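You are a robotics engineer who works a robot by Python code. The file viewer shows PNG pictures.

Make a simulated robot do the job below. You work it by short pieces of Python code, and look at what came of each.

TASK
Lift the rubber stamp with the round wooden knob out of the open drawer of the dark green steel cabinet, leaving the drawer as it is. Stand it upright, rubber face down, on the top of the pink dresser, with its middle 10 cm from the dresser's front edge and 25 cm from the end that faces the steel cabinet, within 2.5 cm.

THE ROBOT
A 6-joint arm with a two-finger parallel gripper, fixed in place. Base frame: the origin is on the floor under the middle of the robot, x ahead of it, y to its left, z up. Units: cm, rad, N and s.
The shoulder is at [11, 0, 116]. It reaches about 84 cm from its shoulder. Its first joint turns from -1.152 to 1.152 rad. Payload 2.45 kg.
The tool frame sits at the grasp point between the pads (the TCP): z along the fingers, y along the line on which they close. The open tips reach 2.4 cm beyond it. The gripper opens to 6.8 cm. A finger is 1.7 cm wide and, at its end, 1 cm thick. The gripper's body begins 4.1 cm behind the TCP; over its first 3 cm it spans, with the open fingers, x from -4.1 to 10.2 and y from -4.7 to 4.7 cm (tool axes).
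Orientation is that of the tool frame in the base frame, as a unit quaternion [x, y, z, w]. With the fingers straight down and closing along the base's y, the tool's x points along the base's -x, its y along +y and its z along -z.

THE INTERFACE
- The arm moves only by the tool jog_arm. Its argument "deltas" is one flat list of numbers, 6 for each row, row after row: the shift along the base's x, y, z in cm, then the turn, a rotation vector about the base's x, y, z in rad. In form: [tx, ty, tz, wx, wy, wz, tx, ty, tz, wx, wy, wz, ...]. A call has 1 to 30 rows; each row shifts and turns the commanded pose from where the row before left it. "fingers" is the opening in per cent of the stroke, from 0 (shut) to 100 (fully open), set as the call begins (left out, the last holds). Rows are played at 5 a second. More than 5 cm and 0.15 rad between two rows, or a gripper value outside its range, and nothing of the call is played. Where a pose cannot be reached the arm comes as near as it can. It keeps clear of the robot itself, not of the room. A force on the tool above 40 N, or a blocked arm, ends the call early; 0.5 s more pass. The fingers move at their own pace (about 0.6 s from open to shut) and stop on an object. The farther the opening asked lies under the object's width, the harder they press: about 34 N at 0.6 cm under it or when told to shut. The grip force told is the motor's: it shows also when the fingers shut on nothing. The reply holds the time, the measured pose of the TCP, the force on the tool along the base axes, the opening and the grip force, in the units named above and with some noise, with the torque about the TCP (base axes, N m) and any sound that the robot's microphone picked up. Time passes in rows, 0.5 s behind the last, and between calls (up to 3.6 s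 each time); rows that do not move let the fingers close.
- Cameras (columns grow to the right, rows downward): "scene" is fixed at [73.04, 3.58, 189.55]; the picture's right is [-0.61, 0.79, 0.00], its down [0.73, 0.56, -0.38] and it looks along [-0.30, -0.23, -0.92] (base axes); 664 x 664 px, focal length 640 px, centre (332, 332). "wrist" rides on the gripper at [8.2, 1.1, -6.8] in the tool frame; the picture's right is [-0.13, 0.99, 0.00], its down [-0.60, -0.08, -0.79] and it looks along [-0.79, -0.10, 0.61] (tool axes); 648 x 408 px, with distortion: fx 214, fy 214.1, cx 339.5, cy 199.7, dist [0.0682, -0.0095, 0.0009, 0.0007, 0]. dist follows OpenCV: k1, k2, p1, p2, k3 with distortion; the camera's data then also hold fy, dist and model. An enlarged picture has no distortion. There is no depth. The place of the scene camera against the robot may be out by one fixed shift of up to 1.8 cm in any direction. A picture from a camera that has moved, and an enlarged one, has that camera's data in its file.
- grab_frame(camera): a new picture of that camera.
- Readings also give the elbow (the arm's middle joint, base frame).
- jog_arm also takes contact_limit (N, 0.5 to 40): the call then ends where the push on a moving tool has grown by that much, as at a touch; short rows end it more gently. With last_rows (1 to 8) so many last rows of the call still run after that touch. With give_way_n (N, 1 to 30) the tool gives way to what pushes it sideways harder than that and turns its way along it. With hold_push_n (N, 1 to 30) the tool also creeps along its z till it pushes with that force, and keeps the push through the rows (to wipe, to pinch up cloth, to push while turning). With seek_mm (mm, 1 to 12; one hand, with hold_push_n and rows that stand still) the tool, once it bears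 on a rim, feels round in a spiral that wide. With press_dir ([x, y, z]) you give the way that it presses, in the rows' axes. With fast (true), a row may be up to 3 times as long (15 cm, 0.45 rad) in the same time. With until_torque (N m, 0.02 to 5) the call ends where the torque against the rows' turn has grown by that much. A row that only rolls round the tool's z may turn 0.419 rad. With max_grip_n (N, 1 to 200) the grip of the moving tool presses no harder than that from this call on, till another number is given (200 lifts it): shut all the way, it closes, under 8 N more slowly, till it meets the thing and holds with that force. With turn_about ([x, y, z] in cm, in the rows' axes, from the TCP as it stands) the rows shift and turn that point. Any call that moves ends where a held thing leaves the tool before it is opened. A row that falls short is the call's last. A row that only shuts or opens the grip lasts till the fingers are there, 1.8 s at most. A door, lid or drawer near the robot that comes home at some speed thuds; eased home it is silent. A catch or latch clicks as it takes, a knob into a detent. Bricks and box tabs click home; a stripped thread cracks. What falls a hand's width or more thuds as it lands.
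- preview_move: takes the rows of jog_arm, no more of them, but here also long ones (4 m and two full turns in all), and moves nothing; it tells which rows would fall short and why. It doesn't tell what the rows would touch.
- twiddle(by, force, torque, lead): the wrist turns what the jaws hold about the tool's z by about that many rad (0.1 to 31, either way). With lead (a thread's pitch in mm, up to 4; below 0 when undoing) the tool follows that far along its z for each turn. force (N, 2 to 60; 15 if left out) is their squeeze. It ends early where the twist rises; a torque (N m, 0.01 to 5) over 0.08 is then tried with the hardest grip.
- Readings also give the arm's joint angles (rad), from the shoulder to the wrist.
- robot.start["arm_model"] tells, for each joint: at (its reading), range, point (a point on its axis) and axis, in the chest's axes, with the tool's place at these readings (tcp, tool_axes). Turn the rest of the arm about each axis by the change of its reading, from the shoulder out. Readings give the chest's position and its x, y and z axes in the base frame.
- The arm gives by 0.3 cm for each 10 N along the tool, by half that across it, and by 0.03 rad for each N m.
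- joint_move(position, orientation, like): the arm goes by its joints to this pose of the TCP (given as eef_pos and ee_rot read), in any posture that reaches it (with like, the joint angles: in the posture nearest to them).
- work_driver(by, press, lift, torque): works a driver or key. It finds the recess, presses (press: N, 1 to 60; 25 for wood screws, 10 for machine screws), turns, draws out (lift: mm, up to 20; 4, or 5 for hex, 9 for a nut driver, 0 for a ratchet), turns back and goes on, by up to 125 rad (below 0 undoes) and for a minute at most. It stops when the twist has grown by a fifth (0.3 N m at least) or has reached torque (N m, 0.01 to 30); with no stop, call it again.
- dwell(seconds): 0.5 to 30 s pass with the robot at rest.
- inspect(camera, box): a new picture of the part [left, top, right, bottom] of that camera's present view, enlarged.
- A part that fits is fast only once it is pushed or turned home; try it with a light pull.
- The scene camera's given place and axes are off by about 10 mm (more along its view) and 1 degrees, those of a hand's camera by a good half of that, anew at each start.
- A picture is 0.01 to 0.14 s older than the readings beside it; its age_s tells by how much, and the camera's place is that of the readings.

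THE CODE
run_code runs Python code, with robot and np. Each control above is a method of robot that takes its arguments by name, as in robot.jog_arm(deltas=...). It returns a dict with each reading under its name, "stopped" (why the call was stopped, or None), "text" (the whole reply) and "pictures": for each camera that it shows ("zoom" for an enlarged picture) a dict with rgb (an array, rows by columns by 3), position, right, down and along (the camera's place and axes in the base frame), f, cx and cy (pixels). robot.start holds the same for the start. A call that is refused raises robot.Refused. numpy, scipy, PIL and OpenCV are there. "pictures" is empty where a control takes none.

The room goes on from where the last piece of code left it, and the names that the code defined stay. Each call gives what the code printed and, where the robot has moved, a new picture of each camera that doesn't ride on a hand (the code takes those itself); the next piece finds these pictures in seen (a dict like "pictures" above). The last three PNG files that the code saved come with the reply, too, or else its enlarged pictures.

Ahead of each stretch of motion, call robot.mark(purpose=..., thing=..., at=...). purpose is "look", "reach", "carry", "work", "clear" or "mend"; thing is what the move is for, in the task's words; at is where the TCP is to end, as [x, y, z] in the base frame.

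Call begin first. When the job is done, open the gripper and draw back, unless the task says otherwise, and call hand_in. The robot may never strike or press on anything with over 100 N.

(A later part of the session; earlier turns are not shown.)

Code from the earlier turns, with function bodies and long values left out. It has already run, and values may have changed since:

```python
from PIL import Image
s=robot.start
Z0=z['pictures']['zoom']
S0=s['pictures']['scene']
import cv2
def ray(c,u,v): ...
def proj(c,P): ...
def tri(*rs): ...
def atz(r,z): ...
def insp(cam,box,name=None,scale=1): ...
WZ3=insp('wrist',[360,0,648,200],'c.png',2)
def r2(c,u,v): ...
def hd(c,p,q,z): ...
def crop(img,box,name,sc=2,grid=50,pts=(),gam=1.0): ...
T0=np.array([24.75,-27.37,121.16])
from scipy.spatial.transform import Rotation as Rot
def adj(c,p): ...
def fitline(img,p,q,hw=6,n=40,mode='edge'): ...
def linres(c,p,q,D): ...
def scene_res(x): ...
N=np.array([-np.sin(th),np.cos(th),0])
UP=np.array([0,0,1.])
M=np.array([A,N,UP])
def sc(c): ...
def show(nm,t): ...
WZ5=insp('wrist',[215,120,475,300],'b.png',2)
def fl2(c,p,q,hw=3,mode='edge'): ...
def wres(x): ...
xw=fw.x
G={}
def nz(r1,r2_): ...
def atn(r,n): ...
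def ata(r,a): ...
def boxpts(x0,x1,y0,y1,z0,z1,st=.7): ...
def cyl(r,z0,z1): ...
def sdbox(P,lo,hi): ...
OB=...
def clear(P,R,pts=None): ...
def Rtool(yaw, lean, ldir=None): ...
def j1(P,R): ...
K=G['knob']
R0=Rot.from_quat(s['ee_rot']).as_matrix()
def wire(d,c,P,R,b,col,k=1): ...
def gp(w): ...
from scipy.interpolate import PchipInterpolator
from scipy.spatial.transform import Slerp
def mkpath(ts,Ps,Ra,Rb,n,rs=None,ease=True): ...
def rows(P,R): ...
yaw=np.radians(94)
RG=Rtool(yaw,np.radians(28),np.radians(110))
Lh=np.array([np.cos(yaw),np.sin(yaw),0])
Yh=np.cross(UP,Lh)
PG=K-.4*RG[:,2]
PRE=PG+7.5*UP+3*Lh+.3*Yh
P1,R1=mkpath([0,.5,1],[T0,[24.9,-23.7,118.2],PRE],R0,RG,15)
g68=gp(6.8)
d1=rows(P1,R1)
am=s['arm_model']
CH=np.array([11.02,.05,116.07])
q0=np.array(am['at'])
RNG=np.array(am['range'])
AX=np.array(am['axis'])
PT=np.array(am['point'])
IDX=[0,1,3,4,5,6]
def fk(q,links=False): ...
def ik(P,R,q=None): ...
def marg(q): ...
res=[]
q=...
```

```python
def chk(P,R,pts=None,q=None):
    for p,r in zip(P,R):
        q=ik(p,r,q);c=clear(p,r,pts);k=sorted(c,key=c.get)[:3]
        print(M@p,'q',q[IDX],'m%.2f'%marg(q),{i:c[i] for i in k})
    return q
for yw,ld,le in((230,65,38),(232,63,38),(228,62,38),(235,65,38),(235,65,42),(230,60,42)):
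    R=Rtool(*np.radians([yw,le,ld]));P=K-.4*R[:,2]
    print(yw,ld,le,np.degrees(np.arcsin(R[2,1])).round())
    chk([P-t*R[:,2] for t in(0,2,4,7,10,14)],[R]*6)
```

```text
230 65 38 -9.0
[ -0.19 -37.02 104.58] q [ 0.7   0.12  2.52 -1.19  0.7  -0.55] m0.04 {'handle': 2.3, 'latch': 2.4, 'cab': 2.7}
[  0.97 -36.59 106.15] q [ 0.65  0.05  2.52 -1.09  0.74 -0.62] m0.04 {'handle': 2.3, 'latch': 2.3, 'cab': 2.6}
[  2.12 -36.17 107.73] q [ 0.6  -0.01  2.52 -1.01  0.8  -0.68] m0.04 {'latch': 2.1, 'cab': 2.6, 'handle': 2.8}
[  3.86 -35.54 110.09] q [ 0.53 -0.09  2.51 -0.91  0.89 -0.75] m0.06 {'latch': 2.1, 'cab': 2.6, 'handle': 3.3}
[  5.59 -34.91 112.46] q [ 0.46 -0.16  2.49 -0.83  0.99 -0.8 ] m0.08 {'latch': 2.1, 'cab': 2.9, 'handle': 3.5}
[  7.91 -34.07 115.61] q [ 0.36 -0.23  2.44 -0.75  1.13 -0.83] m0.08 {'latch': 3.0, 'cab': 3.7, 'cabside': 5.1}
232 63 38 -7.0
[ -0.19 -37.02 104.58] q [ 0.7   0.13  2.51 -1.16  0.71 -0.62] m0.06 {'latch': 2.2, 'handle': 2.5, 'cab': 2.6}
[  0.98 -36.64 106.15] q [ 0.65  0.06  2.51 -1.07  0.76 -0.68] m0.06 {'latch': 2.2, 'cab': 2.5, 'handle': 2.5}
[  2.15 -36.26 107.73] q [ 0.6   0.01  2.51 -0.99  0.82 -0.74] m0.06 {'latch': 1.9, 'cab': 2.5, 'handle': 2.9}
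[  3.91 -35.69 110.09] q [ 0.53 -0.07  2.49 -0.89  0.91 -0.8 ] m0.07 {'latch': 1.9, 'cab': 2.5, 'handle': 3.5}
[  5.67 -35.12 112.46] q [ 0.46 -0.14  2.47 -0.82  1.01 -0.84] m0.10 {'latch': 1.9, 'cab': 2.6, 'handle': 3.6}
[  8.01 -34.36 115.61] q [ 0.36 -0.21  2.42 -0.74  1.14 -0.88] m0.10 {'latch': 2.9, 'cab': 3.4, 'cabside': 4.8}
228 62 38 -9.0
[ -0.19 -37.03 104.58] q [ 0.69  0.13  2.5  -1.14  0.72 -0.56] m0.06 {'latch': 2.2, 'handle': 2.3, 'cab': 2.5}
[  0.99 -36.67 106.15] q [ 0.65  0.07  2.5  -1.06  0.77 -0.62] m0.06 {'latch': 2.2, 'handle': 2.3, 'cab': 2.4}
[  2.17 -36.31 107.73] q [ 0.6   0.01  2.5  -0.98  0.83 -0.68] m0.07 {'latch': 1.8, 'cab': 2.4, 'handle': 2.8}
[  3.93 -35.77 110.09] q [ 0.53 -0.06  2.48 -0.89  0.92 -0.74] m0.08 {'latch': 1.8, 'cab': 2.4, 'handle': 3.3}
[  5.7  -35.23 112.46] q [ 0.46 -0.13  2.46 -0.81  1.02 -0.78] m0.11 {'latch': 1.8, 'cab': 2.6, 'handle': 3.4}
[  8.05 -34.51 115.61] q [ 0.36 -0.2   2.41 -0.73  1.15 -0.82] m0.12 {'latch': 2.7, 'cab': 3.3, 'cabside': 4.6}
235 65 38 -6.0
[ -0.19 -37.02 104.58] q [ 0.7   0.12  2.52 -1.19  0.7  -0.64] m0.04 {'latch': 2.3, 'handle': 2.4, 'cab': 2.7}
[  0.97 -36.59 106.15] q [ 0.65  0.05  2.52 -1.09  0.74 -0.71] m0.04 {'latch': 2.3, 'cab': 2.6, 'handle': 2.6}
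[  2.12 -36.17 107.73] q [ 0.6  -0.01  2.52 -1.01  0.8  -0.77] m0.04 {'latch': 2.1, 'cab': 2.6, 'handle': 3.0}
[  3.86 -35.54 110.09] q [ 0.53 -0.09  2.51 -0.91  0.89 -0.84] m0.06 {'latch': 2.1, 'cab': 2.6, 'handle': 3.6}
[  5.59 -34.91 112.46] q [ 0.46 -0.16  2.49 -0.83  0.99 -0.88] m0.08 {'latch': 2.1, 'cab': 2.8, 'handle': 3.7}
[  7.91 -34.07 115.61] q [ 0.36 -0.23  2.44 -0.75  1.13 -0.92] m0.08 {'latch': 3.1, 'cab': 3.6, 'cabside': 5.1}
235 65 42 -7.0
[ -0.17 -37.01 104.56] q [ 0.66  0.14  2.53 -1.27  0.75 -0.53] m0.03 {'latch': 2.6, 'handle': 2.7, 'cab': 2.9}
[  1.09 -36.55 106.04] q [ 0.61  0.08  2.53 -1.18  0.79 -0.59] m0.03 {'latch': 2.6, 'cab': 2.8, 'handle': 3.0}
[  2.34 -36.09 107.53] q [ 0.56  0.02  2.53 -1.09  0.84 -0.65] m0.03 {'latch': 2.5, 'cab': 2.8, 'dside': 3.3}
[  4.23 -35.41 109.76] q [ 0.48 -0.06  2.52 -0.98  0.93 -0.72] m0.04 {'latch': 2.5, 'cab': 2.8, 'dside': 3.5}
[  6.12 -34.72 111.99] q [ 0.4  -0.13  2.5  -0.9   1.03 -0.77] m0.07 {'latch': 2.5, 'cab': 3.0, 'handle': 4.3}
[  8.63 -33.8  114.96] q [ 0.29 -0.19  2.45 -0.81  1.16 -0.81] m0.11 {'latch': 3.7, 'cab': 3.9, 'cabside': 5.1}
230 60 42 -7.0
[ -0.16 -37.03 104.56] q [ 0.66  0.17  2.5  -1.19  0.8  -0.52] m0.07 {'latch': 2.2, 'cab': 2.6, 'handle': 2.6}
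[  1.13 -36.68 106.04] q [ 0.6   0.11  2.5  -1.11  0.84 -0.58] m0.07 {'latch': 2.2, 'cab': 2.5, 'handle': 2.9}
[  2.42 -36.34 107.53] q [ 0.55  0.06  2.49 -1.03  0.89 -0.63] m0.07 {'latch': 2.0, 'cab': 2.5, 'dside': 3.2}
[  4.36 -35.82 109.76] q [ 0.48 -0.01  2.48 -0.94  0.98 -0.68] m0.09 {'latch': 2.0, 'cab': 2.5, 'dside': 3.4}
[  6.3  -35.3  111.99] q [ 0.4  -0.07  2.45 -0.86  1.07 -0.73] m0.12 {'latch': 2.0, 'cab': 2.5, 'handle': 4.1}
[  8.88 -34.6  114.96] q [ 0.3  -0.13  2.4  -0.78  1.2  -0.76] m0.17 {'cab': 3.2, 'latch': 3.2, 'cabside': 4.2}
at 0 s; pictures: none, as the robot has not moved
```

```python
RG=Rtool(*np.radians([233,38,63]));PG=K-.3*RG[:,2]
PRE=PG-7*RG[:,2]+.5*N
P1,R1=mkpath([0,.5,1],[M@T0,[3.0,-35.0,117.8],M@PRE],R0,RG,14,rs=[0,.6,1]);P1=P1@M
q1=chk(P1,R1,gp(5.8))
d1=rows(P1,R1);print(np.linalg.norm(np.reshape(d1,(-1,6))[:,3:],axis=1))
print(robot.preview_move(deltas=d1+list(PG-PRE)+[0,0,0])['text'])
```

```text
[ -1.84 -36.86 121.16] q [ 1.11 -0.17  2.09  0.    1.23 -1.11] m0.01 {'label': 1.1, 'cab': 1.3, 'handle': 5.1}
[ -1.37 -36.66 121.07] q [ 1.08 -0.18  2.1  -0.03  1.22 -1.11] m0.04 {'label': 1.2, 'cab': 1.6, 'handle': 5.0}
[ -0.69 -36.37 120.88] q [ 1.03 -0.2   2.13 -0.08  1.21 -1.1 ] m0.09 {'label': 1.4, 'cab': 1.8, 'handle': 4.8}
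[  0.14 -36.02 120.55] q [ 0.97 -0.22  2.16 -0.15  1.19 -1.1 ] m0.09 {'label': 1.6, 'cab': 2.1, 'handle': 4.6}
[  1.03 -35.66 120.07] q [ 0.9  -0.24  2.19 -0.22  1.18 -1.08] m0.07 {'label': 1.8, 'cab': 2.3, 'handle': 4.2}
[  1.88 -35.33 119.43] q [ 0.83 -0.25  2.23 -0.3   1.16 -1.07] m0.06 {'label': 2.1, 'cab': 2.6, 'handle': 3.6}
[  2.57 -35.09 118.66] q [ 0.76 -0.26  2.27 -0.38  1.14 -1.05] m0.05 {'label': 2.2, 'cab': 2.7, 'handle': 3.0}
[  3.  -35.  117.8] q [ 0.71 -0.26  2.31 -0.46  1.11 -1.04] m0.06 {'latch': 2.3, 'handle': 2.5, 'label': 2.5}
[  3.26 -35.   116.78] q [ 0.66 -0.24  2.35 -0.53  1.08 -1.02] m0.07 {'latch': 1.7, 'handle': 1.8, 'cab': 2.6}
[  3.48 -35.01 115.56] q [ 0.62 -0.23  2.38 -0.61  1.05 -1.  ] m0.09 {'handle': 1.0, 'latch': 1.5, 'cab': 2.6}
[  3.64 -35.03 114.23] q [ 0.59 -0.2   2.42 -0.68  1.01 -0.96] m0.11 {'handle': 1.1, 'latch': 1.6, 'cab': 2.6}
[  3.76 -35.07 112.9 ] q [ 0.56 -0.17  2.45 -0.75  0.98 -0.92] m0.11 {'handle': 1.6, 'latch': 1.7, 'cab': 2.5}
[  3.82 -35.12 111.69] q [ 0.55 -0.14  2.48 -0.81  0.95 -0.88] m0.09 {'latch': 1.8, 'handle': 2.4, 'cab': 2.5}
[  3.85 -35.17 110.7 ] q [ 0.53 -0.11  2.5  -0.86  0.92 -0.84] m0.07 {'latch': 1.9, 'cab': 2.6, 'handle': 3.1}
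[  3.85 -35.21 110.01] q [ 0.53 -0.09  2.51 -0.89  0.91 -0.81] m0.06 {'latch': 2.1, 'cab': 2.7, 'handle': 3.5}
[0.05 0.08 0.1  0.11 0.11 0.11 0.11 0.1  0.09 0.08 0.07 0.05 0.04 0.02]
every row is in reach
at 0 s; pictures: scene
```

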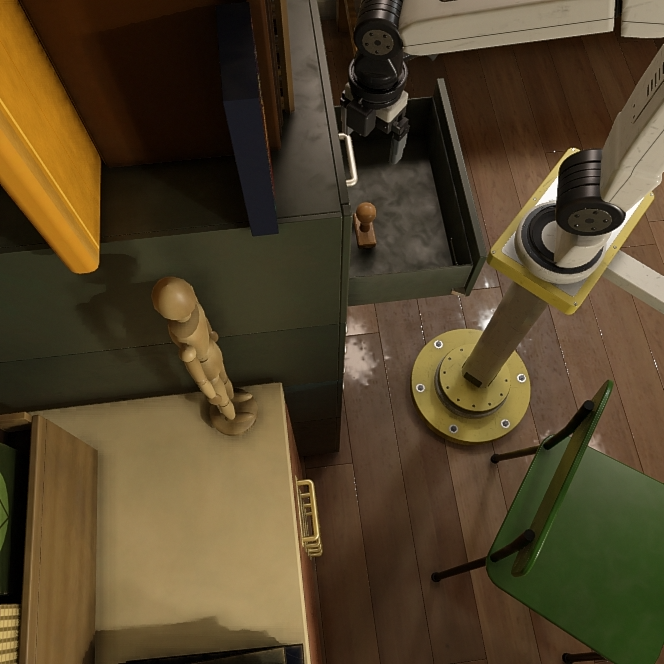

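```python
PRE=PG-7.5*RG[:,2]+.6*N
P1,R1=mkpath([0,.55,1],[M@T0,[4.6,-34.0,116.3],M@PRE],R0,RG,15,rs=[0,.6,1]);P1=P1@M
q1=chk(P1,R1,gp(5.5))
d1=rows(P1,R1);print(np.linalg.norm(np.reshape(d1,(-1,6))[:,3:],axis=1))
print(robot.preview_move(deltas=d1+list(PG-PRE)+[0,0,0])['text'])
```

```text
[ -1.84 -36.86 121.16] q [ 1.11 -0.17  2.09  0.    1.23 -1.11] m0.01 {'label': 1.2, 'cab': 1.3, 'handle': 5.1}
[ -1.25 -36.57 120.95] q [ 1.08 -0.19  2.11 -0.03  1.22 -1.1 ] m0.04 {'label': 1.4, 'cab': 1.7, 'handle': 4.9}
[ -0.41 -36.16 120.62] q [ 1.03 -0.21  2.14 -0.07  1.21 -1.09] m0.09 {'label': 1.7, 'cab': 2.1, 'handle': 4.6}
[  0.61 -35.69 120.17] q [ 0.97 -0.23  2.17 -0.12  1.19 -1.07] m0.08 {'label': 2.0, 'cab': 2.5, 'handle': 4.2}
[  1.72 -35.2  119.6 ] q [ 0.9  -0.25  2.21 -0.18  1.17 -1.05] m0.06 {'label': 2.5, 'cab': 3.0, 'handle': 3.7}
[  2.8  -34.73 118.92] q [ 0.83 -0.26  2.25 -0.24  1.16 -1.02] m0.05 {'label': 2.9, 'handle': 3.2, 'cab': 3.4}
[  3.71 -34.35 118.14] q [ 0.75 -0.27  2.29 -0.31  1.14 -0.99] m0.04 {'handle': 2.9, 'latch': 3.0, 'label': 3.5}
[  4.35 -34.1  117.28] q [ 0.69 -0.27  2.33 -0.38  1.12 -0.97] m0.04 {'handle': 2.6, 'latch': 2.8, 'cab': 3.8}
[  4.6  -34.   116.36] q [ 0.64 -0.26  2.36 -0.46  1.1  -0.96] m0.05 {'handle': 2.2, 'latch': 2.7, 'cab': 3.8}
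[  4.6  -34.02 115.39] q [ 0.61 -0.25  2.39 -0.53  1.07 -0.95] m0.07 {'handle': 1.9, 'latch': 2.7, 'cab': 3.8}
[  4.58 -34.09 114.38] q [ 0.58 -0.23  2.42 -0.6   1.04 -0.93] m0.09 {'handle': 1.9, 'latch': 2.6, 'cab': 3.7}
[  4.53 -34.23 113.37] q [ 0.55 -0.2   2.45 -0.67  1.01 -0.91] m0.11 {'handle': 2.0, 'latch': 2.6, 'cab': 3.5}
[  4.45 -34.42 112.41] q [ 0.54 -0.17  2.47 -0.74  0.98 -0.88] m0.09 {'handle': 2.4, 'latch': 2.5, 'cab': 3.3}
[  4.34 -34.63 111.56] q [ 0.52 -0.14  2.49 -0.8   0.96 -0.86] m0.08 {'latch': 2.4, 'handle': 2.9, 'cab': 3.1}
[  4.23 -34.85 110.88] q [ 0.52 -0.12  2.5  -0.84  0.94 -0.84] m0.07 {'latch': 2.4, 'cab': 3.0, 'handle': 3.3}
[  4.14 -35.01 110.41] q [ 0.51 -0.1   2.51 -0.88  0.93 -0.82] m0.06 {'latch': 2.3, 'cab': 2.9, 'handle': 3.6}
[0.04 0.06 0.08 0.09 0.1  0.1  0.1  0.1  0.09 0.09 0.08 0.07 0.06 0.04
 0.03]
every row is in reach
at 0 s; pictures: scene
```

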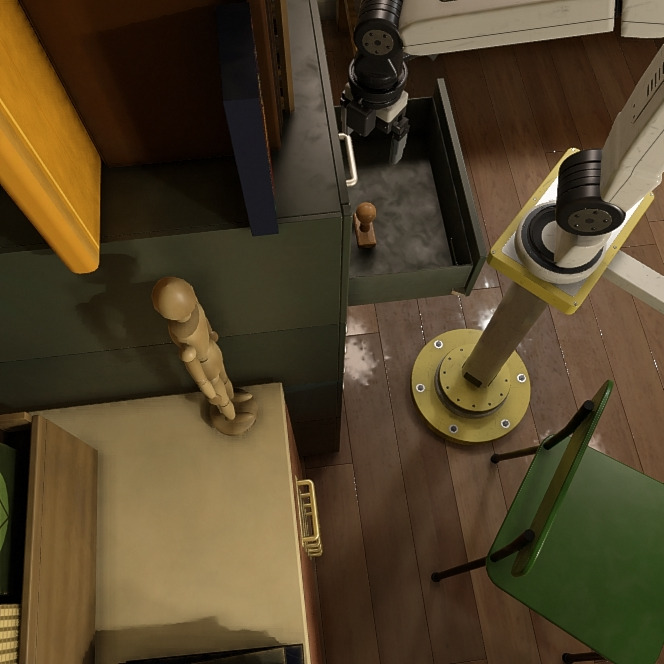

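```python
robot.mark(purpose='reach',thing='rubber stamp with the round wooden knob',at=[float(v) for v in PG])
r=robot.jog_arm(deltas=d1,fingers=81);print(r['text'],r['stopped'])
xwt=np.r_[R0.T@xw[:3],R0.T@xw[3:6]]
def pose(r):return np.array(r['eef_pos']),Rot.from_quat(r['ee_rot']).as_matrix()
def wc(c,R,x=None):
    x=xwt if x is None else x
    return adj(c,np.r_[R@x[:3],R@x[3:6]])
T1,Rm1=pose(r);print(T1-PRE,Rot.from_matrix(Rm1@RG.T).as_rotvec()*57.3)
W1=robot.grab_frame(camera='wrist')['pictures']['wrist']
crop(W1['rgb'],[0,0,648,408],'a.png',2,pts=[proj(wc(W1,Rm1),G[k]) for k in('knob','hb1','hb2','sfr','sbl')])
u,v=proj(wc(W1,Rm1),K)
W1z=insp('wrist',[int(u-80),max(0,int(v-60)),int(u+80),int(v+100)])
crop(W1z['rgb'],[0,0,648,408],'b.png',2,pts=[proj(wc(W1z,Rm1),G[k]) for k in('knob','hb1','hb2','sfr','sbl')])
Z7=insp('scene',[300,100,500,300],'c.png',2)
```

```text
t: 3.4
eef_pos: [27.69, -21.72, 110.15]
ee_rot: [-0.421, 0.847, -0.194, -0.261]
wrist_force: [-0.2, 0.2, -0.4]
torque: [-0.01, 0.0, 0.01]
gripper_width: 5.5
finger_force: 0.0
joint angles: [0.508, -0.099, 0.0, 2.512, -0.881, 0.923, -0.81]
elbow: [10.78, -0.1, 147.98]
joints allow a turn about the tool's z of: [3.84, -2.094]
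chest position: [11.02, 0.1, 116.02]
chest axes: [[1.0, 0.0, 0.0], [0.0, 1.0, 0.0], [0.0, 0.0, 1.0]] None
[ 0.01  0.12 -0.26] [-0.01 -0.13 -0.1 ]
at 4 s; pictures: scene, a.png, b.png, c.png
```

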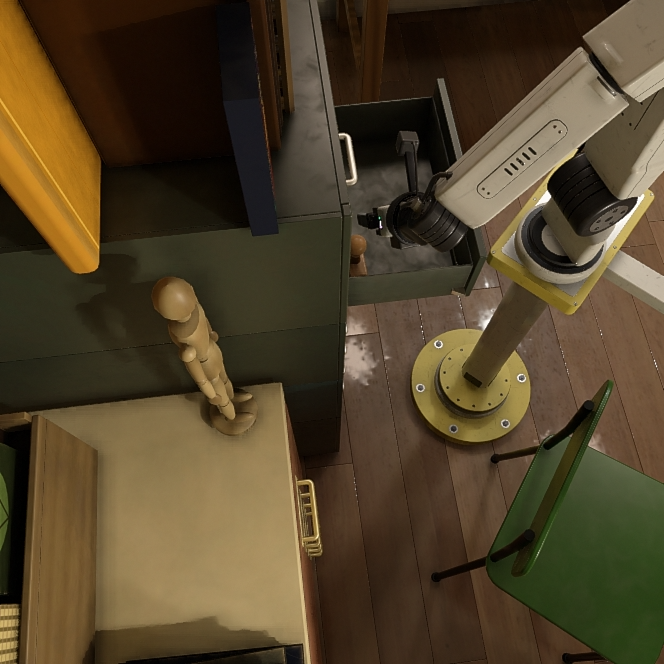

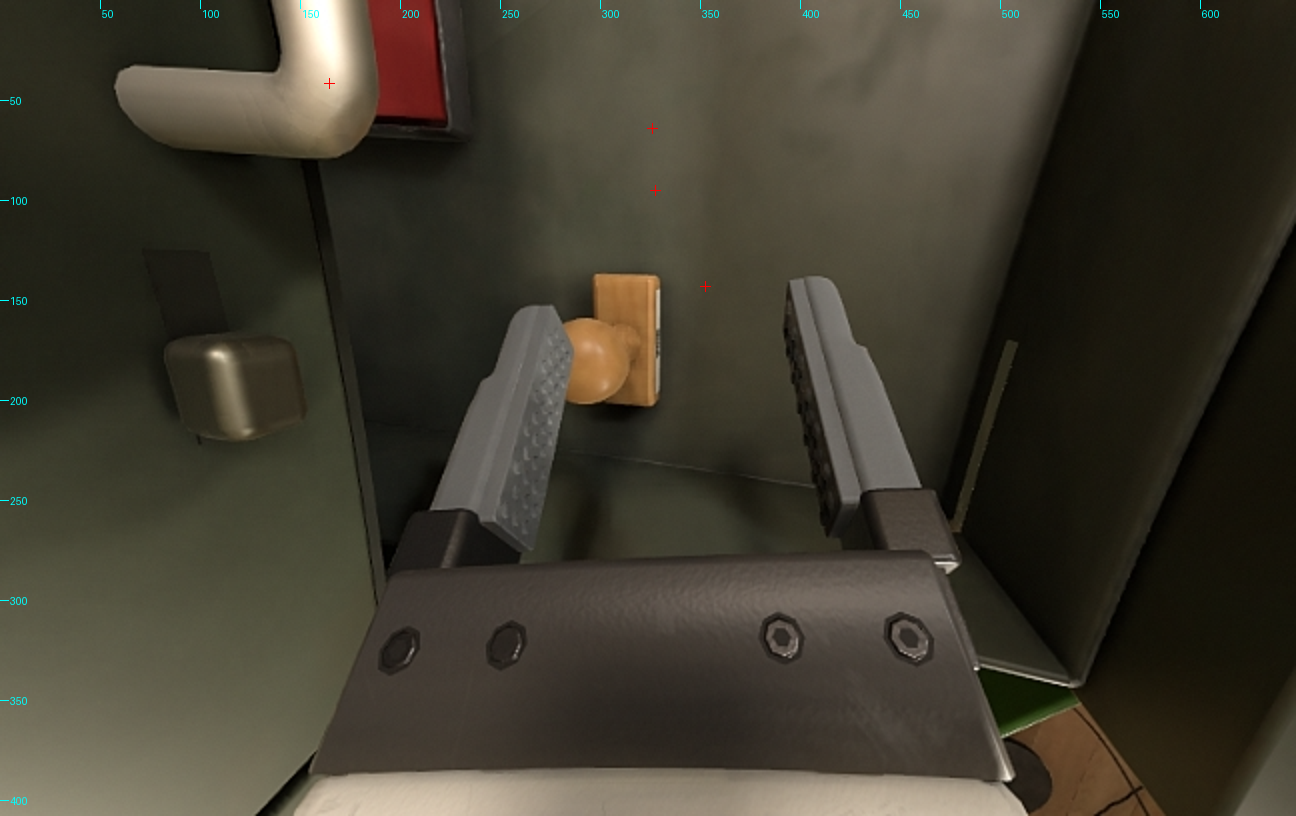

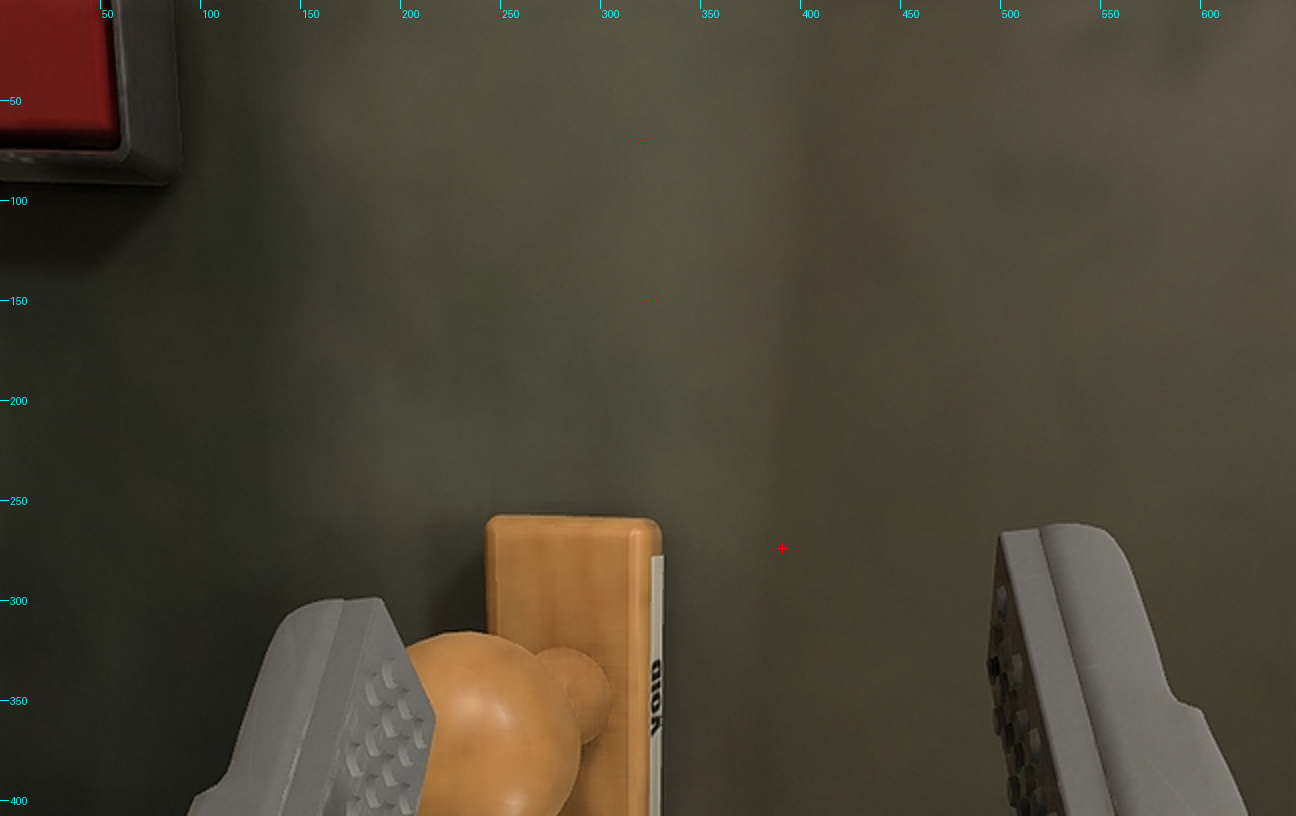

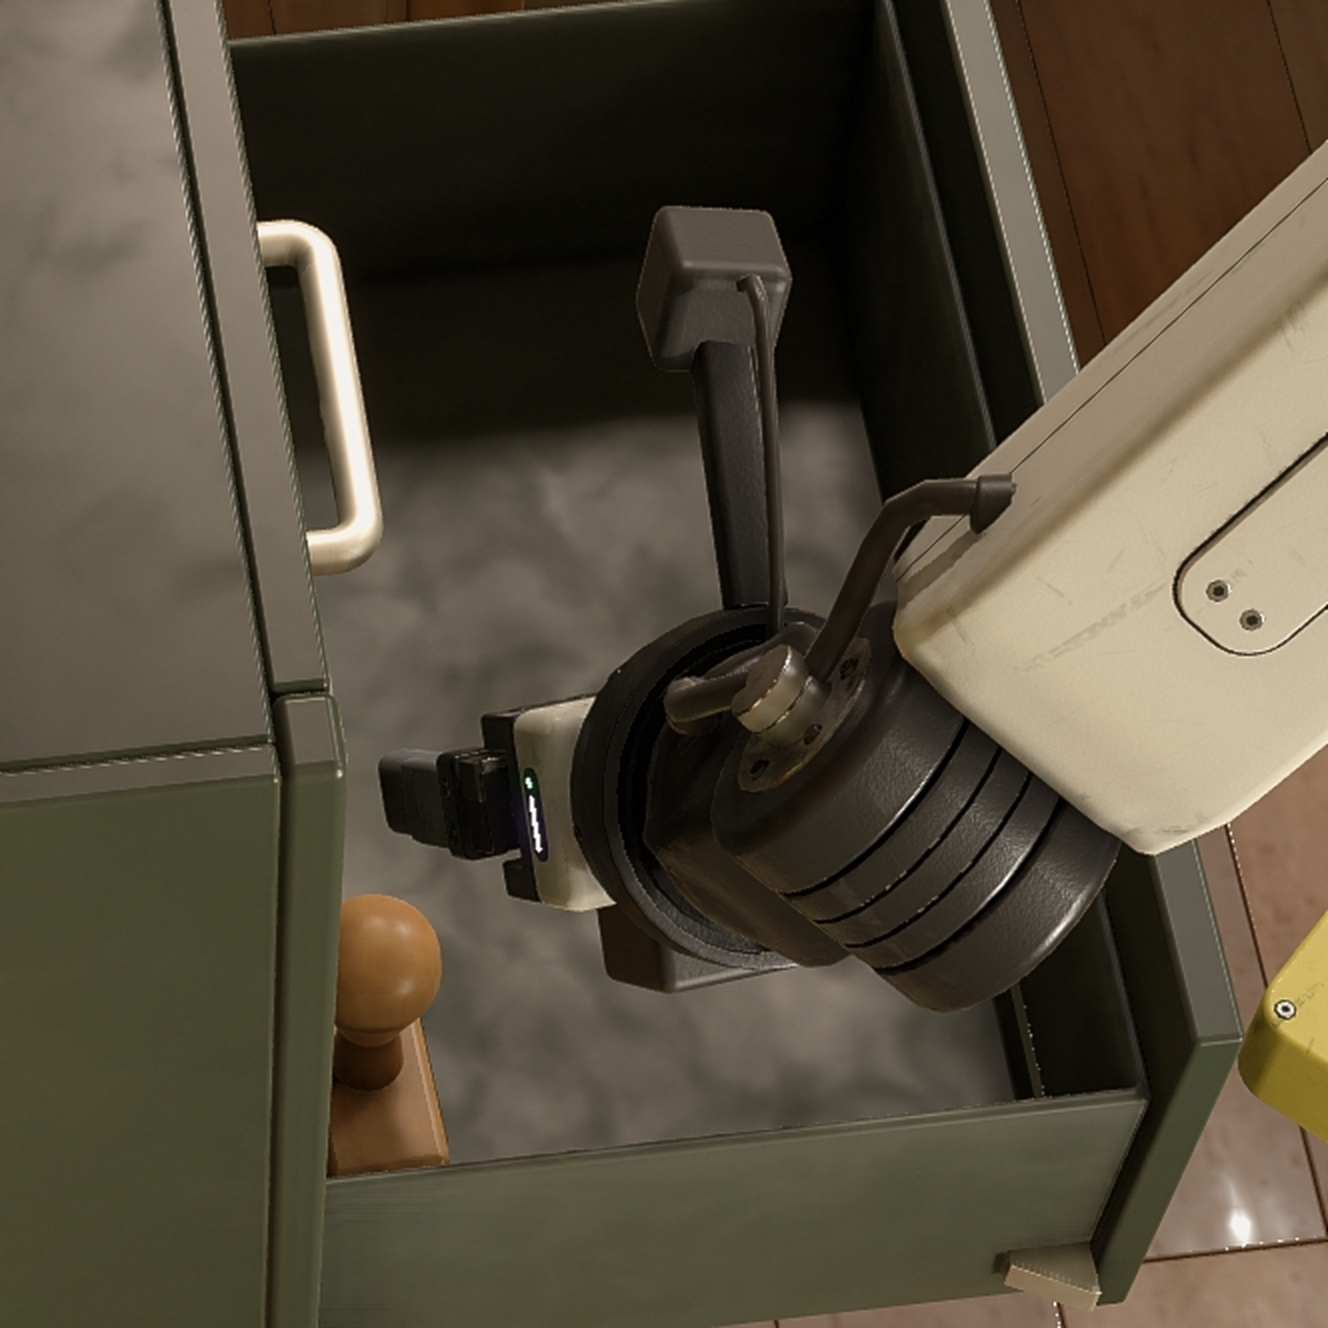

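```python
W1z=insp('wrist',[250,120,370,220]);crop(W1z['rgb'],[0,0,648,408],'a.png',2)
Z8=insp('scene',[325,210,405,290]);crop(Z8['rgb'],[0,0,664,664],'b.png',2)
print('knob',M@atz(r2(sc(Z7),385,962),K[2]),M@atz(r2(wc(W1,Rm1),587,361),K[2]))
show('tri',tri(r2(sc(Z7),377,962),r2(wc(W1,Rm1),587,361)))
print('drawer corner now',M@atz(r2(sc(Z7),1143,1093),G['dc'][2]),'before',M@G['dc'])
S1=robot.grab_frame(camera='scene')['pictures']['scene']
Image.fromarray(np.hstack([S0['rgb'][60:320,300:520],S1['rgb'][60:320,300:520]])).resize((1320,780),Image.BICUBIC).save('c.png')
```

```text
knob [  5.16 -39.18 104.26] [  5.46 -39.43 104.26]
tri [ 31.61 -24.05 104.58] a,n,z [  5.36 -39.35 104.58] [0.06, 0.06]
drawer corner now [ 12.16 -23.47 107.2 ] before [ 12.19 -23.52 107.2 ]
at 4 s; pictures: a.png, b.png, c.png
```

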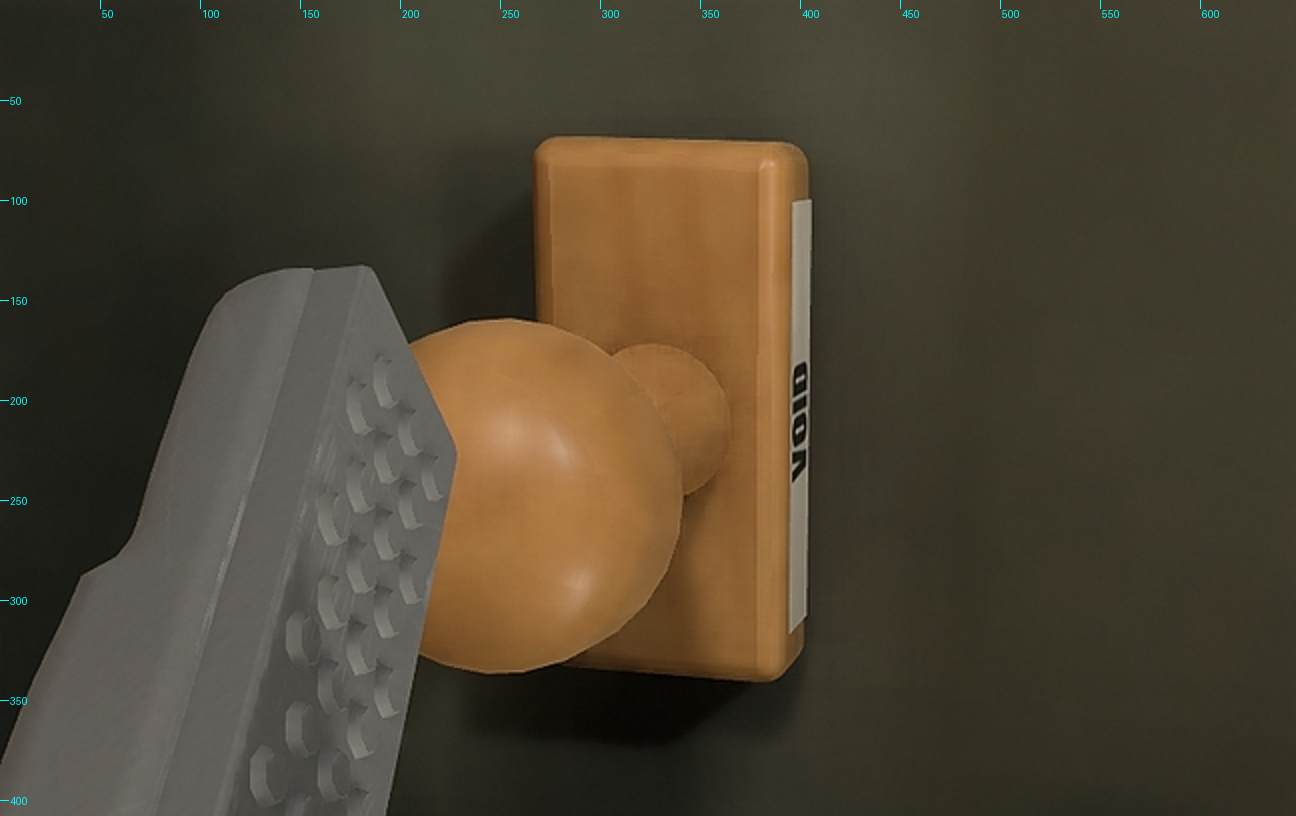

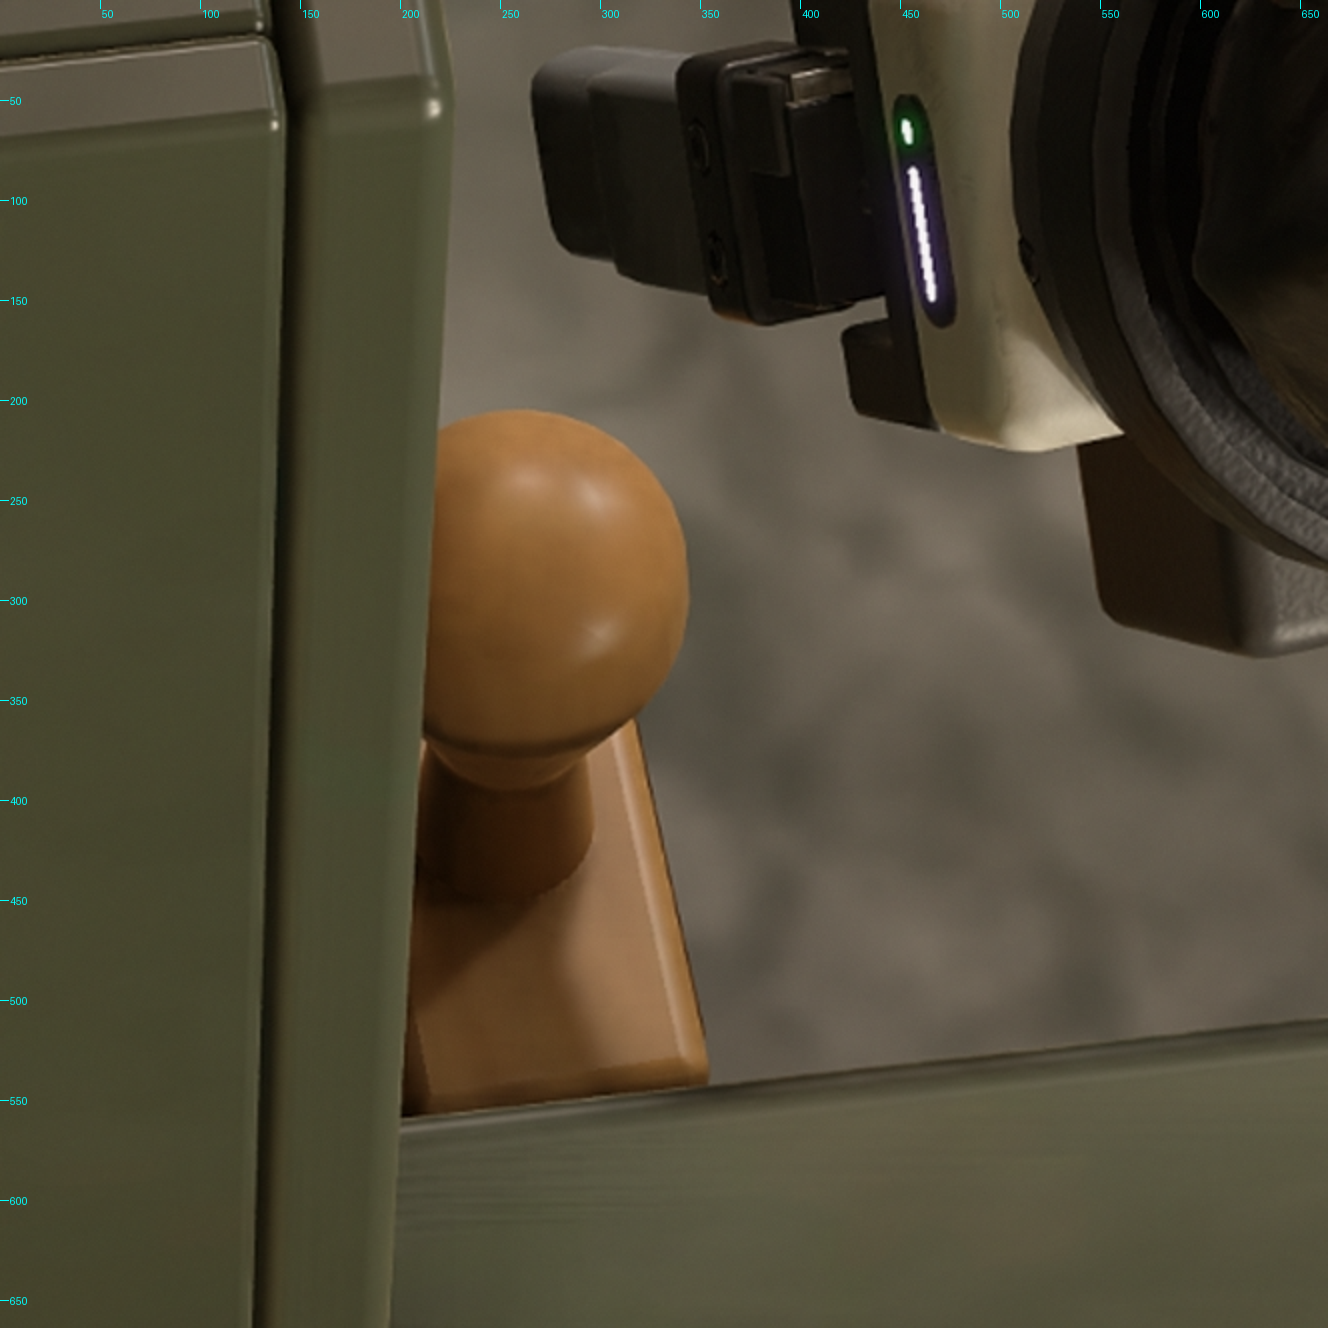

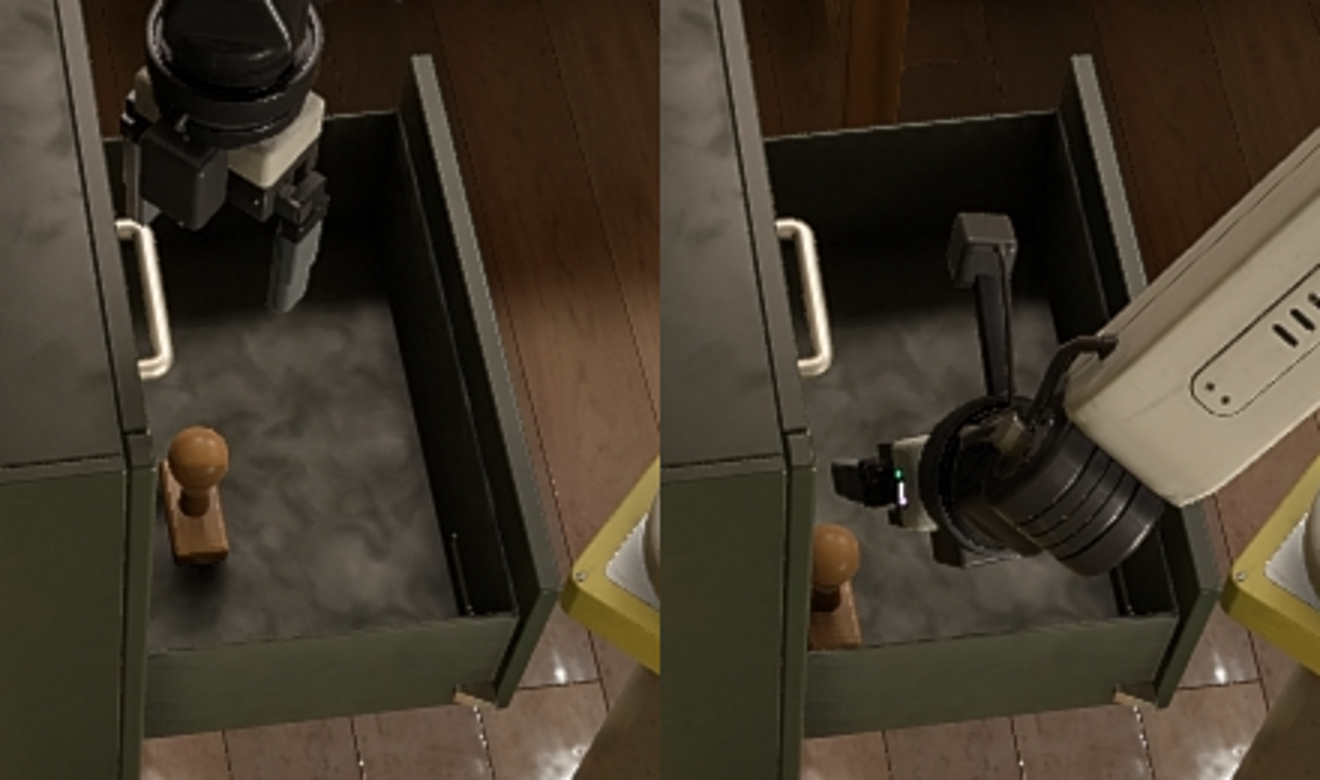

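```python
t=tri(ray(sc(Z8),260,290),ray(wc(W1z,Rm1),252.5,247.5));show('knob2',t);K2=t[0]
c=wc(W1z,Rm1);print('diam',178/c['f']*((K2-c['position'])@c['along']),170/Z8['f']*((K2-sc(Z8)['position'])@Z8['along']))
c=wc(W1,Rm1)
show('latch slot corner',tri(r2(wc(WZ5,R0),611,234),r2(c,208,251)))
show('latch slot corner2',tri(r2(wc(WZ5,R0),610,260),r2(c,143,250)))
show('latch outer top corner',tri(r2(wc(WZ5,R0),690,295),r2(c,215,345)))
show('drawer corner',tri(r2(wc(WZ3,R0),1080,112),r2(c,1080,683),ray(sc(Z0),630,518)))
print('upper drawer bottom edge',nz(r2(wc(WZ5,R0),800,280),r2(c,345,400)),nz(r2(wc(WZ5,R0),800,274),r2(c,355,400)))
for q in((300,415),(295,340),(230,438),(215,335)):print([atn(r2(c,*q),n) for n in(-41.1,-40.9)])
print('floor at side wall',ata(r2(c,700,470),12.0))
# stamp block corners (top face)
cz=wc(W1z,Rm1)
for q in((275,80),(383,80),(383,332)):print(M@atz(ray(cz,*q),99.9))
show('neck foot',tri(ray(cz,327,210),ray(sc(Z8),252,410)))
```

```text
knob2 [ 31.65 -24.09 104.57] a,n,z [  5.36 -39.41 104.57] [0.07, 0.07]
diam 3.1896355189674197 3.1227365197186785
latch slot corner [ 31.49 -28.35 112.97] a,n,z [  2.23 -42.31 112.97] [0.04, 0.04]
latch slot corner2 [ 31.52 -28.36 113.68] a,n,z [  2.25 -42.34 113.68] [0.06, 0.06]
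latch outer top corner [ 32.2 -26.9 113.8] a,n,z [  3.76 -41.79 113.8 ] [0.22, 0.22]
drawer corner [ 25.25  -8.   107.28] a,n,z [ 12.2  -23.51 107.28] [0.07, 0.1, 0.05]
upper drawer bottom edge [-42.02 111.46] [-42.06 111.2 ]
[array([  4.91, -41.1 , 113.12]), array([  4.83, -40.9 , 113.27])]
[array([  3.59, -41.1 , 112.96]), array([  3.54, -40.9 , 113.12])]
[array([  4.94, -41.1 , 114.14]), array([  4.86, -40.9 , 114.27])]
[array([  3.36, -41.1 , 114.01]), array([  3.32, -40.9 , 114.14])]
floor at side wall [ 12.   -35.37  98.67]
[  2.67 -40.79  99.9 ]
[  2.48 -38.32  99.9 ]
[  8.2  -38.01  99.9 ]
neck foot [ 31.69 -24.09 100.14] a,n,z [  5.39 -39.44 100.14] [0.04, 0.04]
at 4 s; pictures: none, as the robot has not moved
```

```python
OB.update(latch=([3.3,-42.1,112.9],[5.0,-41,114.3]),dfloor=([-21,-60,96],[12.5,-23,98.5]),dside=([11.9,-60,96],[12.5,-23,107.3]))
GP=gp(5.0)
res=[]
for ld in range(70,131,5):
  for le in(20,25,30,35,40,45):
    R=Rtool(*np.radians([230,le,ld]));P=K2-.5*R[:,2];q=ik(P,R,q1)
    m=min(RNG[3,1]-q[3],q[1]-RNG[1,0],RNG[0,1]-q[0])
    if m<0.0:continue
    for yw in list(range(100,331,10)):
        R=Rtool(*np.radians([yw,le,ld]));tl=round(np.degrees(np.arcsin(R[2,1])))
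        if abs(tl)>26:continue
        c=clear(P,R);k=sorted(c,key=c.get)[:3];res.append((min(c.values()),yw,ld,le,round(float(m),3),q[4:6],tl,{i:c[i] for i in k}))
res.sort(key=lambda r:-r[0])
for r_ in res[:25]:print(r_)
print()
for r_ in [r_ for r_ in res if abs(r_[6])<=15][:20]:print(r_)
```

```text
(1.4, 220, 125, 25, 0.008, array([-0.31,  0.17]), -25, {'cab': 1.4, 'latch': 1.5, 'dside': 2.1})
(1.4, 200, 130, 25, 0.006, array([-0.03,  0.16]), -23, {'cab': 1.4, 'latch': 1.4, 'handle': 2.0})
(1.4, 220, 130, 25, 0.006, array([-0.03,  0.16]), -25, {'cab': 1.4, 'latch': 1.5, 'dside': 2.3})
(1.4, 230, 130, 25, 0.006, array([-0.03,  0.16]), -25, {'cab': 1.4, 'latch': 1.4, 'handle': 1.8})
(1.3, 200, 115, 25, 0.018, array([-0.67,  0.24]), -25, {'cab': 1.3, 'latch': 1.5, 'dside': 1.9})
(1.3, 220, 115, 25, 0.018, array([-0.67,  0.24]), -24, {'cab': 1.3, 'latch': 1.4, 'dside': 1.8})
(1.3, 190, 120, 25, 0.012, array([-0.53,  0.2 ]), -23, {'cab': 1.3, 'latch': 1.3, 'handle': 2.3})
(1.3, 200, 120, 25, 0.012, array([-0.53,  0.2 ]), -25, {'cab': 1.3, 'latch': 1.4, 'dside': 2.1})
(1.3, 210, 120, 25, 0.012, array([-0.53,  0.2 ]), -25, {'cab': 1.3, 'latch': 1.5, 'dside': 1.9})
(1.3, 220, 120, 25, 0.012, array([-0.53,  0.2 ]), -25, {'cab': 1.3, 'latch': 1.4, 'dside': 2.0})
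(1.3, 230, 120, 25, 0.012, array([-0.53,  0.2 ]), -23, {'cab': 1.3, 'latch': 1.3, 'handle': 1.7})
(1.3, 200, 125, 25, 0.008, array([-0.31,  0.17]), -24, {'cab': 1.3, 'latch': 1.4, 'handle': 2.2})
(1.3, 210, 125, 25, 0.008, array([-0.31,  0.17]), -25, {'cab': 1.3, 'latch': 1.5, 'dside': 2.1})
(1.3, 230, 125, 25, 0.008, array([-0.31,  0.17]), -24, {'cab': 1.3, 'latch': 1.4, 'handle': 1.8})
(1.3, 210, 130, 25, 0.006, array([-0.03,  0.16]), -25, {'cab': 1.3, 'latch': 1.5, 'handle': 2.3})
(1.2, 230, 100, 30, 0.011, array([-1.14,  0.37]), -23, {'dside': 1.2, 'cab': 1.4, 'latch': 1.7})
(1.2, 180, 105, 25, 0.037, array([-0.81,  0.33]), -24, {'cab': 1.2, 'latch': 1.3, 'dside': 2.0})
(1.2, 220, 105, 25, 0.037, array([-0.81,  0.33]), -23, {'cab': 1.2, 'latch': 1.3, 'dside': 1.5})
(1.2, 180, 110, 25, 0.027, array([-0.76,  0.28]), -23, {'latch': 1.2, 'cab': 1.3, 'dside': 2.1})
(1.2, 190, 110, 25, 0.027, array([-0.76,  0.28]), -25, {'cab': 1.2, 'latch': 1.4, 'dside': 2.0})
(1.2, 200, 110, 25, 0.027, array([-0.76,  0.28]), -25, {'cab': 1.2, 'latch': 1.5, 'dside': 1.7})
(1.2, 210, 110, 25, 0.027, array([-0.76,  0.28]), -25, {'cab': 1.2, 'latch': 1.5, 'dside': 1.6})
(1.2, 220, 110, 25, 0.027, array([-0.76,  0.28]), -23, {'cab': 1.2, 'latch': 1.4, 'dside': 1.6})
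(1.2, 190, 115, 25, 0.018, array([-0.67,  0.24]), -24, {'cab': 1.2, 'latch': 1.4, 'dside': 2.2})
(1.2, 210, 115, 25, 0.018, array([-0.67,  0.24]), -25, {'cab': 1.2, 'latch': 1.5, 'dside': 1.8})

(0.9, 130, 100, 30, 0.011, array([-1.14,  0.37]), -14, {'dside': 0.9, 'cab': 1.1, 'latch': 1.3})
(0.9, 130, 120, 25, 0.012, array([-0.53,  0.2 ]), -4, {'latch': 0.9, 'cab': 1.0, 'dfront': 1.6})
(0.9, 150, 120, 25, 0.012, array([-0.53,  0.2 ]), -12, {'cab': 0.9, 'latch': 1.1, 'dfront': 1.6})
(0.9, 130, 125, 25, 0.008, array([-0.31,  0.17]), -2, {'latch': 0.9, 'cab': 1.0, 'dfront': 1.6})
(0.9, 150, 125, 25, 0.008, array([-0.31,  0.17]), -10, {'cab': 0.9, 'latch': 0.9, 'dfront': 1.5})
(0.9, 160, 125, 25, 0.008, array([-0.31,  0.17]), -14, {'cab': 0.9, 'latch': 1.5, 'dfront': 1.7})
(0.9, 130, 130, 25, 0.006, array([-0.03,  0.16]), 0, {'latch': 0.9, 'cab': 1.0, 'dfront': 1.6})
(0.9, 160, 130, 25, 0.006, array([-0.03,  0.16]), -12, {'cab': 0.9, 'latch': 1.3, 'dfront': 1.7})
(0.8, 140, 110, 25, 0.027, array([-0.76,  0.28]), -12, {'cab': 0.8, 'latch': 0.9, 'dfront': 1.6})
(0.8, 130, 115, 25, 0.018, array([-0.67,  0.24]), -6, {'latch': 0.8, 'cab': 1.0, 'dfront': 1.7})
(0.8, 150, 115, 25, 0.018, array([-0.67,  0.24]), -14, {'cab': 0.8, 'latch': 1.3, 'dfront': 1.6})
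(0.8, 140, 130, 25, 0.006, array([-0.03,  0.16]), -4, {'latch': 0.8, 'cab': 1.0, 'dfront': 1.5})
(0.7, 130, 100, 25, 0.05, array([-0.83,  0.37]), -12, {'cab': 0.7, 'latch': 0.7, 'dside': 1.2})
(0.7, 140, 105, 25, 0.037, array([-0.81,  0.33]), -14, {'cab': 0.7, 'latch': 1.1, 'dfront': 1.7})
(0.7, 130, 110, 25, 0.027, array([-0.76,  0.28]), -8, {'latch': 0.7, 'cab': 0.9, 'dside': 1.6})
(0.7, 140, 115, 25, 0.018, array([-0.67,  0.24]), -10, {'latch': 0.7, 'cab': 0.9, 'dfront': 1.6})
(0.7, 140, 120, 25, 0.012, array([-0.53,  0.2 ]), -8, {'latch': 0.7, 'cab': 1.0, 'dfront': 1.6})
(0.7, 140, 125, 25, 0.008, array([-0.31,  0.17]), -6, {'latch': 0.7, 'cab': 1.0, 'dfront': 1.6})
(0.7, 150, 130, 25, 0.006, array([-0.03,  0.16]), -8, {'latch': 0.7, 'cab': 0.9, 'dfront': 1.5})
(0.6, 230, 80, 30, 0.094, array([-0.98,  0.58]), -14, {'dside': 0.6, 'cab': 0.8, 'handle': 1.2})
at 4 s; pictures: none, as the robot has not moved
```

```python
GP=gp(4.6)
res=[]
for ld in range(80,121,5):
  for le in(22,24,26,28,30,32):
    R=Rtool(*np.radians([230,le,ld]));P=K2-.9*R[:,2];q=ik(P,R,q1)
    m=min(RNG[3,1]-q[3],q[1]-RNG[1,0],RNG[0,1]-q[0])
    if m<0.0:continue
    for yw in list(range(200,251,5)):
        R=Rtool(*np.radians([yw,le,ld]));tl=round(np.degrees(np.arcsin(R[2,1])))
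        if abs(tl)>21:continue
        c=clear(P,R);k=sorted(c,key=c.get)[:4];res.append((min(c.values()),yw,ld,le,round(float(m),3),q[4:6],tl,{i:c[i] for i in k}))
res.sort(key=lambda r:-r[0])
for r_ in res[:14]:print(r_)
R=Rtool(*np.radians([222,27,92]));P=K2-.9*R[:,2]
chk([P-t*R[:,2] for t in(0,1,2,3,4,5,7,10,14)],[R]*9,q=q1)
print(R.T@(T1-K2))
```

```text
(1.4, 230, 100, 28, 0.024, array([-0.99,  0.38]), -21, {'cab': 1.4, 'latch': 1.4, 'dside': 1.4, 'handle': 1.8})
(1.2, 220, 95, 26, 0.056, array([-0.87,  0.43]), -21, {'cab': 1.2, 'latch': 1.2, 'dside': 1.2, 'handle': 2.9})
(1.2, 225, 95, 26, 0.056, array([-0.87,  0.43]), -20, {'cab': 1.2, 'latch': 1.2, 'dside': 1.3, 'handle': 2.1})
(1.2, 230, 95, 26, 0.056, array([-0.87,  0.43]), -18, {'cab': 1.2, 'latch': 1.3, 'dside': 1.3, 'handle': 1.4})
(1.2, 230, 95, 28, 0.041, array([-0.97,  0.43]), -19, {'dside': 1.2, 'cab': 1.3, 'latch': 1.5, 'handle': 1.6})
(1.2, 225, 100, 26, 0.04, array([-0.86,  0.38]), -21, {'latch': 1.2, 'cab': 1.3, 'dside': 1.4, 'handle': 2.3})
(1.2, 230, 100, 26, 0.04, array([-0.86,  0.38]), -20, {'latch': 1.2, 'cab': 1.3, 'handle': 1.5, 'dside': 1.5})
(1.2, 235, 100, 30, 0.008, array([-1.11,  0.38]), -21, {'dside': 1.2, 'handle': 1.3, 'cab': 1.5, 'latch': 1.8})
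(1.2, 230, 105, 26, 0.026, array([-0.85,  0.33]), -21, {'latch': 1.2, 'cab': 1.4, 'handle': 1.6, 'dside': 1.6})
(1.1, 220, 90, 26, 0.073, array([-0.86,  0.48]), -20, {'cab': 1.1, 'latch': 1.1, 'dside': 1.1, 'handle': 2.8})
(1.1, 225, 90, 26, 0.073, array([-0.86,  0.48]), -18, {'cab': 1.1, 'dside': 1.1, 'latch': 1.2, 'handle': 2.0})
(1.1, 225, 95, 28, 0.041, array([-0.97,  0.43]), -21, {'dside': 1.1, 'cab': 1.3, 'latch': 1.4, 'handle': 2.4})
(1.1, 230, 95, 30, 0.027, array([-1.08,  0.44]), -21, {'dside': 1.1, 'cab': 1.4, 'latch': 1.7, 'handle': 1.9})
(1.1, 235, 105, 28, 0.009, array([-0.99,  0.32]), -21, {'handle': 1.1, 'cab': 1.5, 'latch': 1.5, 'dside': 1.5})
[  5.64 -39.11 105.37] q [ 0.66  0.03  2.51 -0.91  0.46 -0.59] m0.06 {'dside': 1.1, 'cab': 1.2, 'latch': 1.2}
[  5.95 -38.78 106.26] q [ 0.64 -0.01  2.51 -0.86  0.49 -0.64] m0.06 {'cab': 1.2, 'latch': 1.2, 'dside': 1.2}
[  6.26 -38.44 107.15] q [ 0.63 -0.05  2.51 -0.81  0.52 -0.68] m0.05 {'cab': 1.2, 'latch': 1.2, 'dside': 1.9}
[  6.57 -38.11 108.04] q [ 0.62 -0.08  2.51 -0.77  0.55 -0.72] m0.05 {'cab': 1.2, 'latch': 1.6, 'dside': 2.7}
[  6.88 -37.78 108.93] q [ 0.6  -0.12  2.51 -0.73  0.58 -0.75] m0.05 {'cab': 1.2, 'latch': 1.9, 'cabside': 3.4}
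[  7.18 -37.45 109.82] q [ 0.59 -0.15  2.51 -0.69  0.62 -0.78] m0.06 {'cab': 1.2, 'latch': 1.9, 'cabside': 3.4}
[  7.8  -36.78 111.6 ] q [ 0.55 -0.22  2.5  -0.64  0.69 -0.82] m0.06 {'cab': 1.2, 'latch': 1.9, 'cabside': 3.7}
[  8.73 -35.79 114.28] q [ 0.51 -0.31  2.48 -0.57  0.8  -0.87] m0.01 {'cab': 2.0, 'latch': 2.4, 'cabside': 4.1}
[  9.97 -34.46 117.84] q [ 0.44 -0.4   2.44 -0.52  0.95 -0.89] m-0.09 {'cab': 3.4, 'cabside': 4.1, 'latch': 5.1}
[ 3.16  2.26 -6.11]
at 4 s; pictures: none, as the robot has not moved
```

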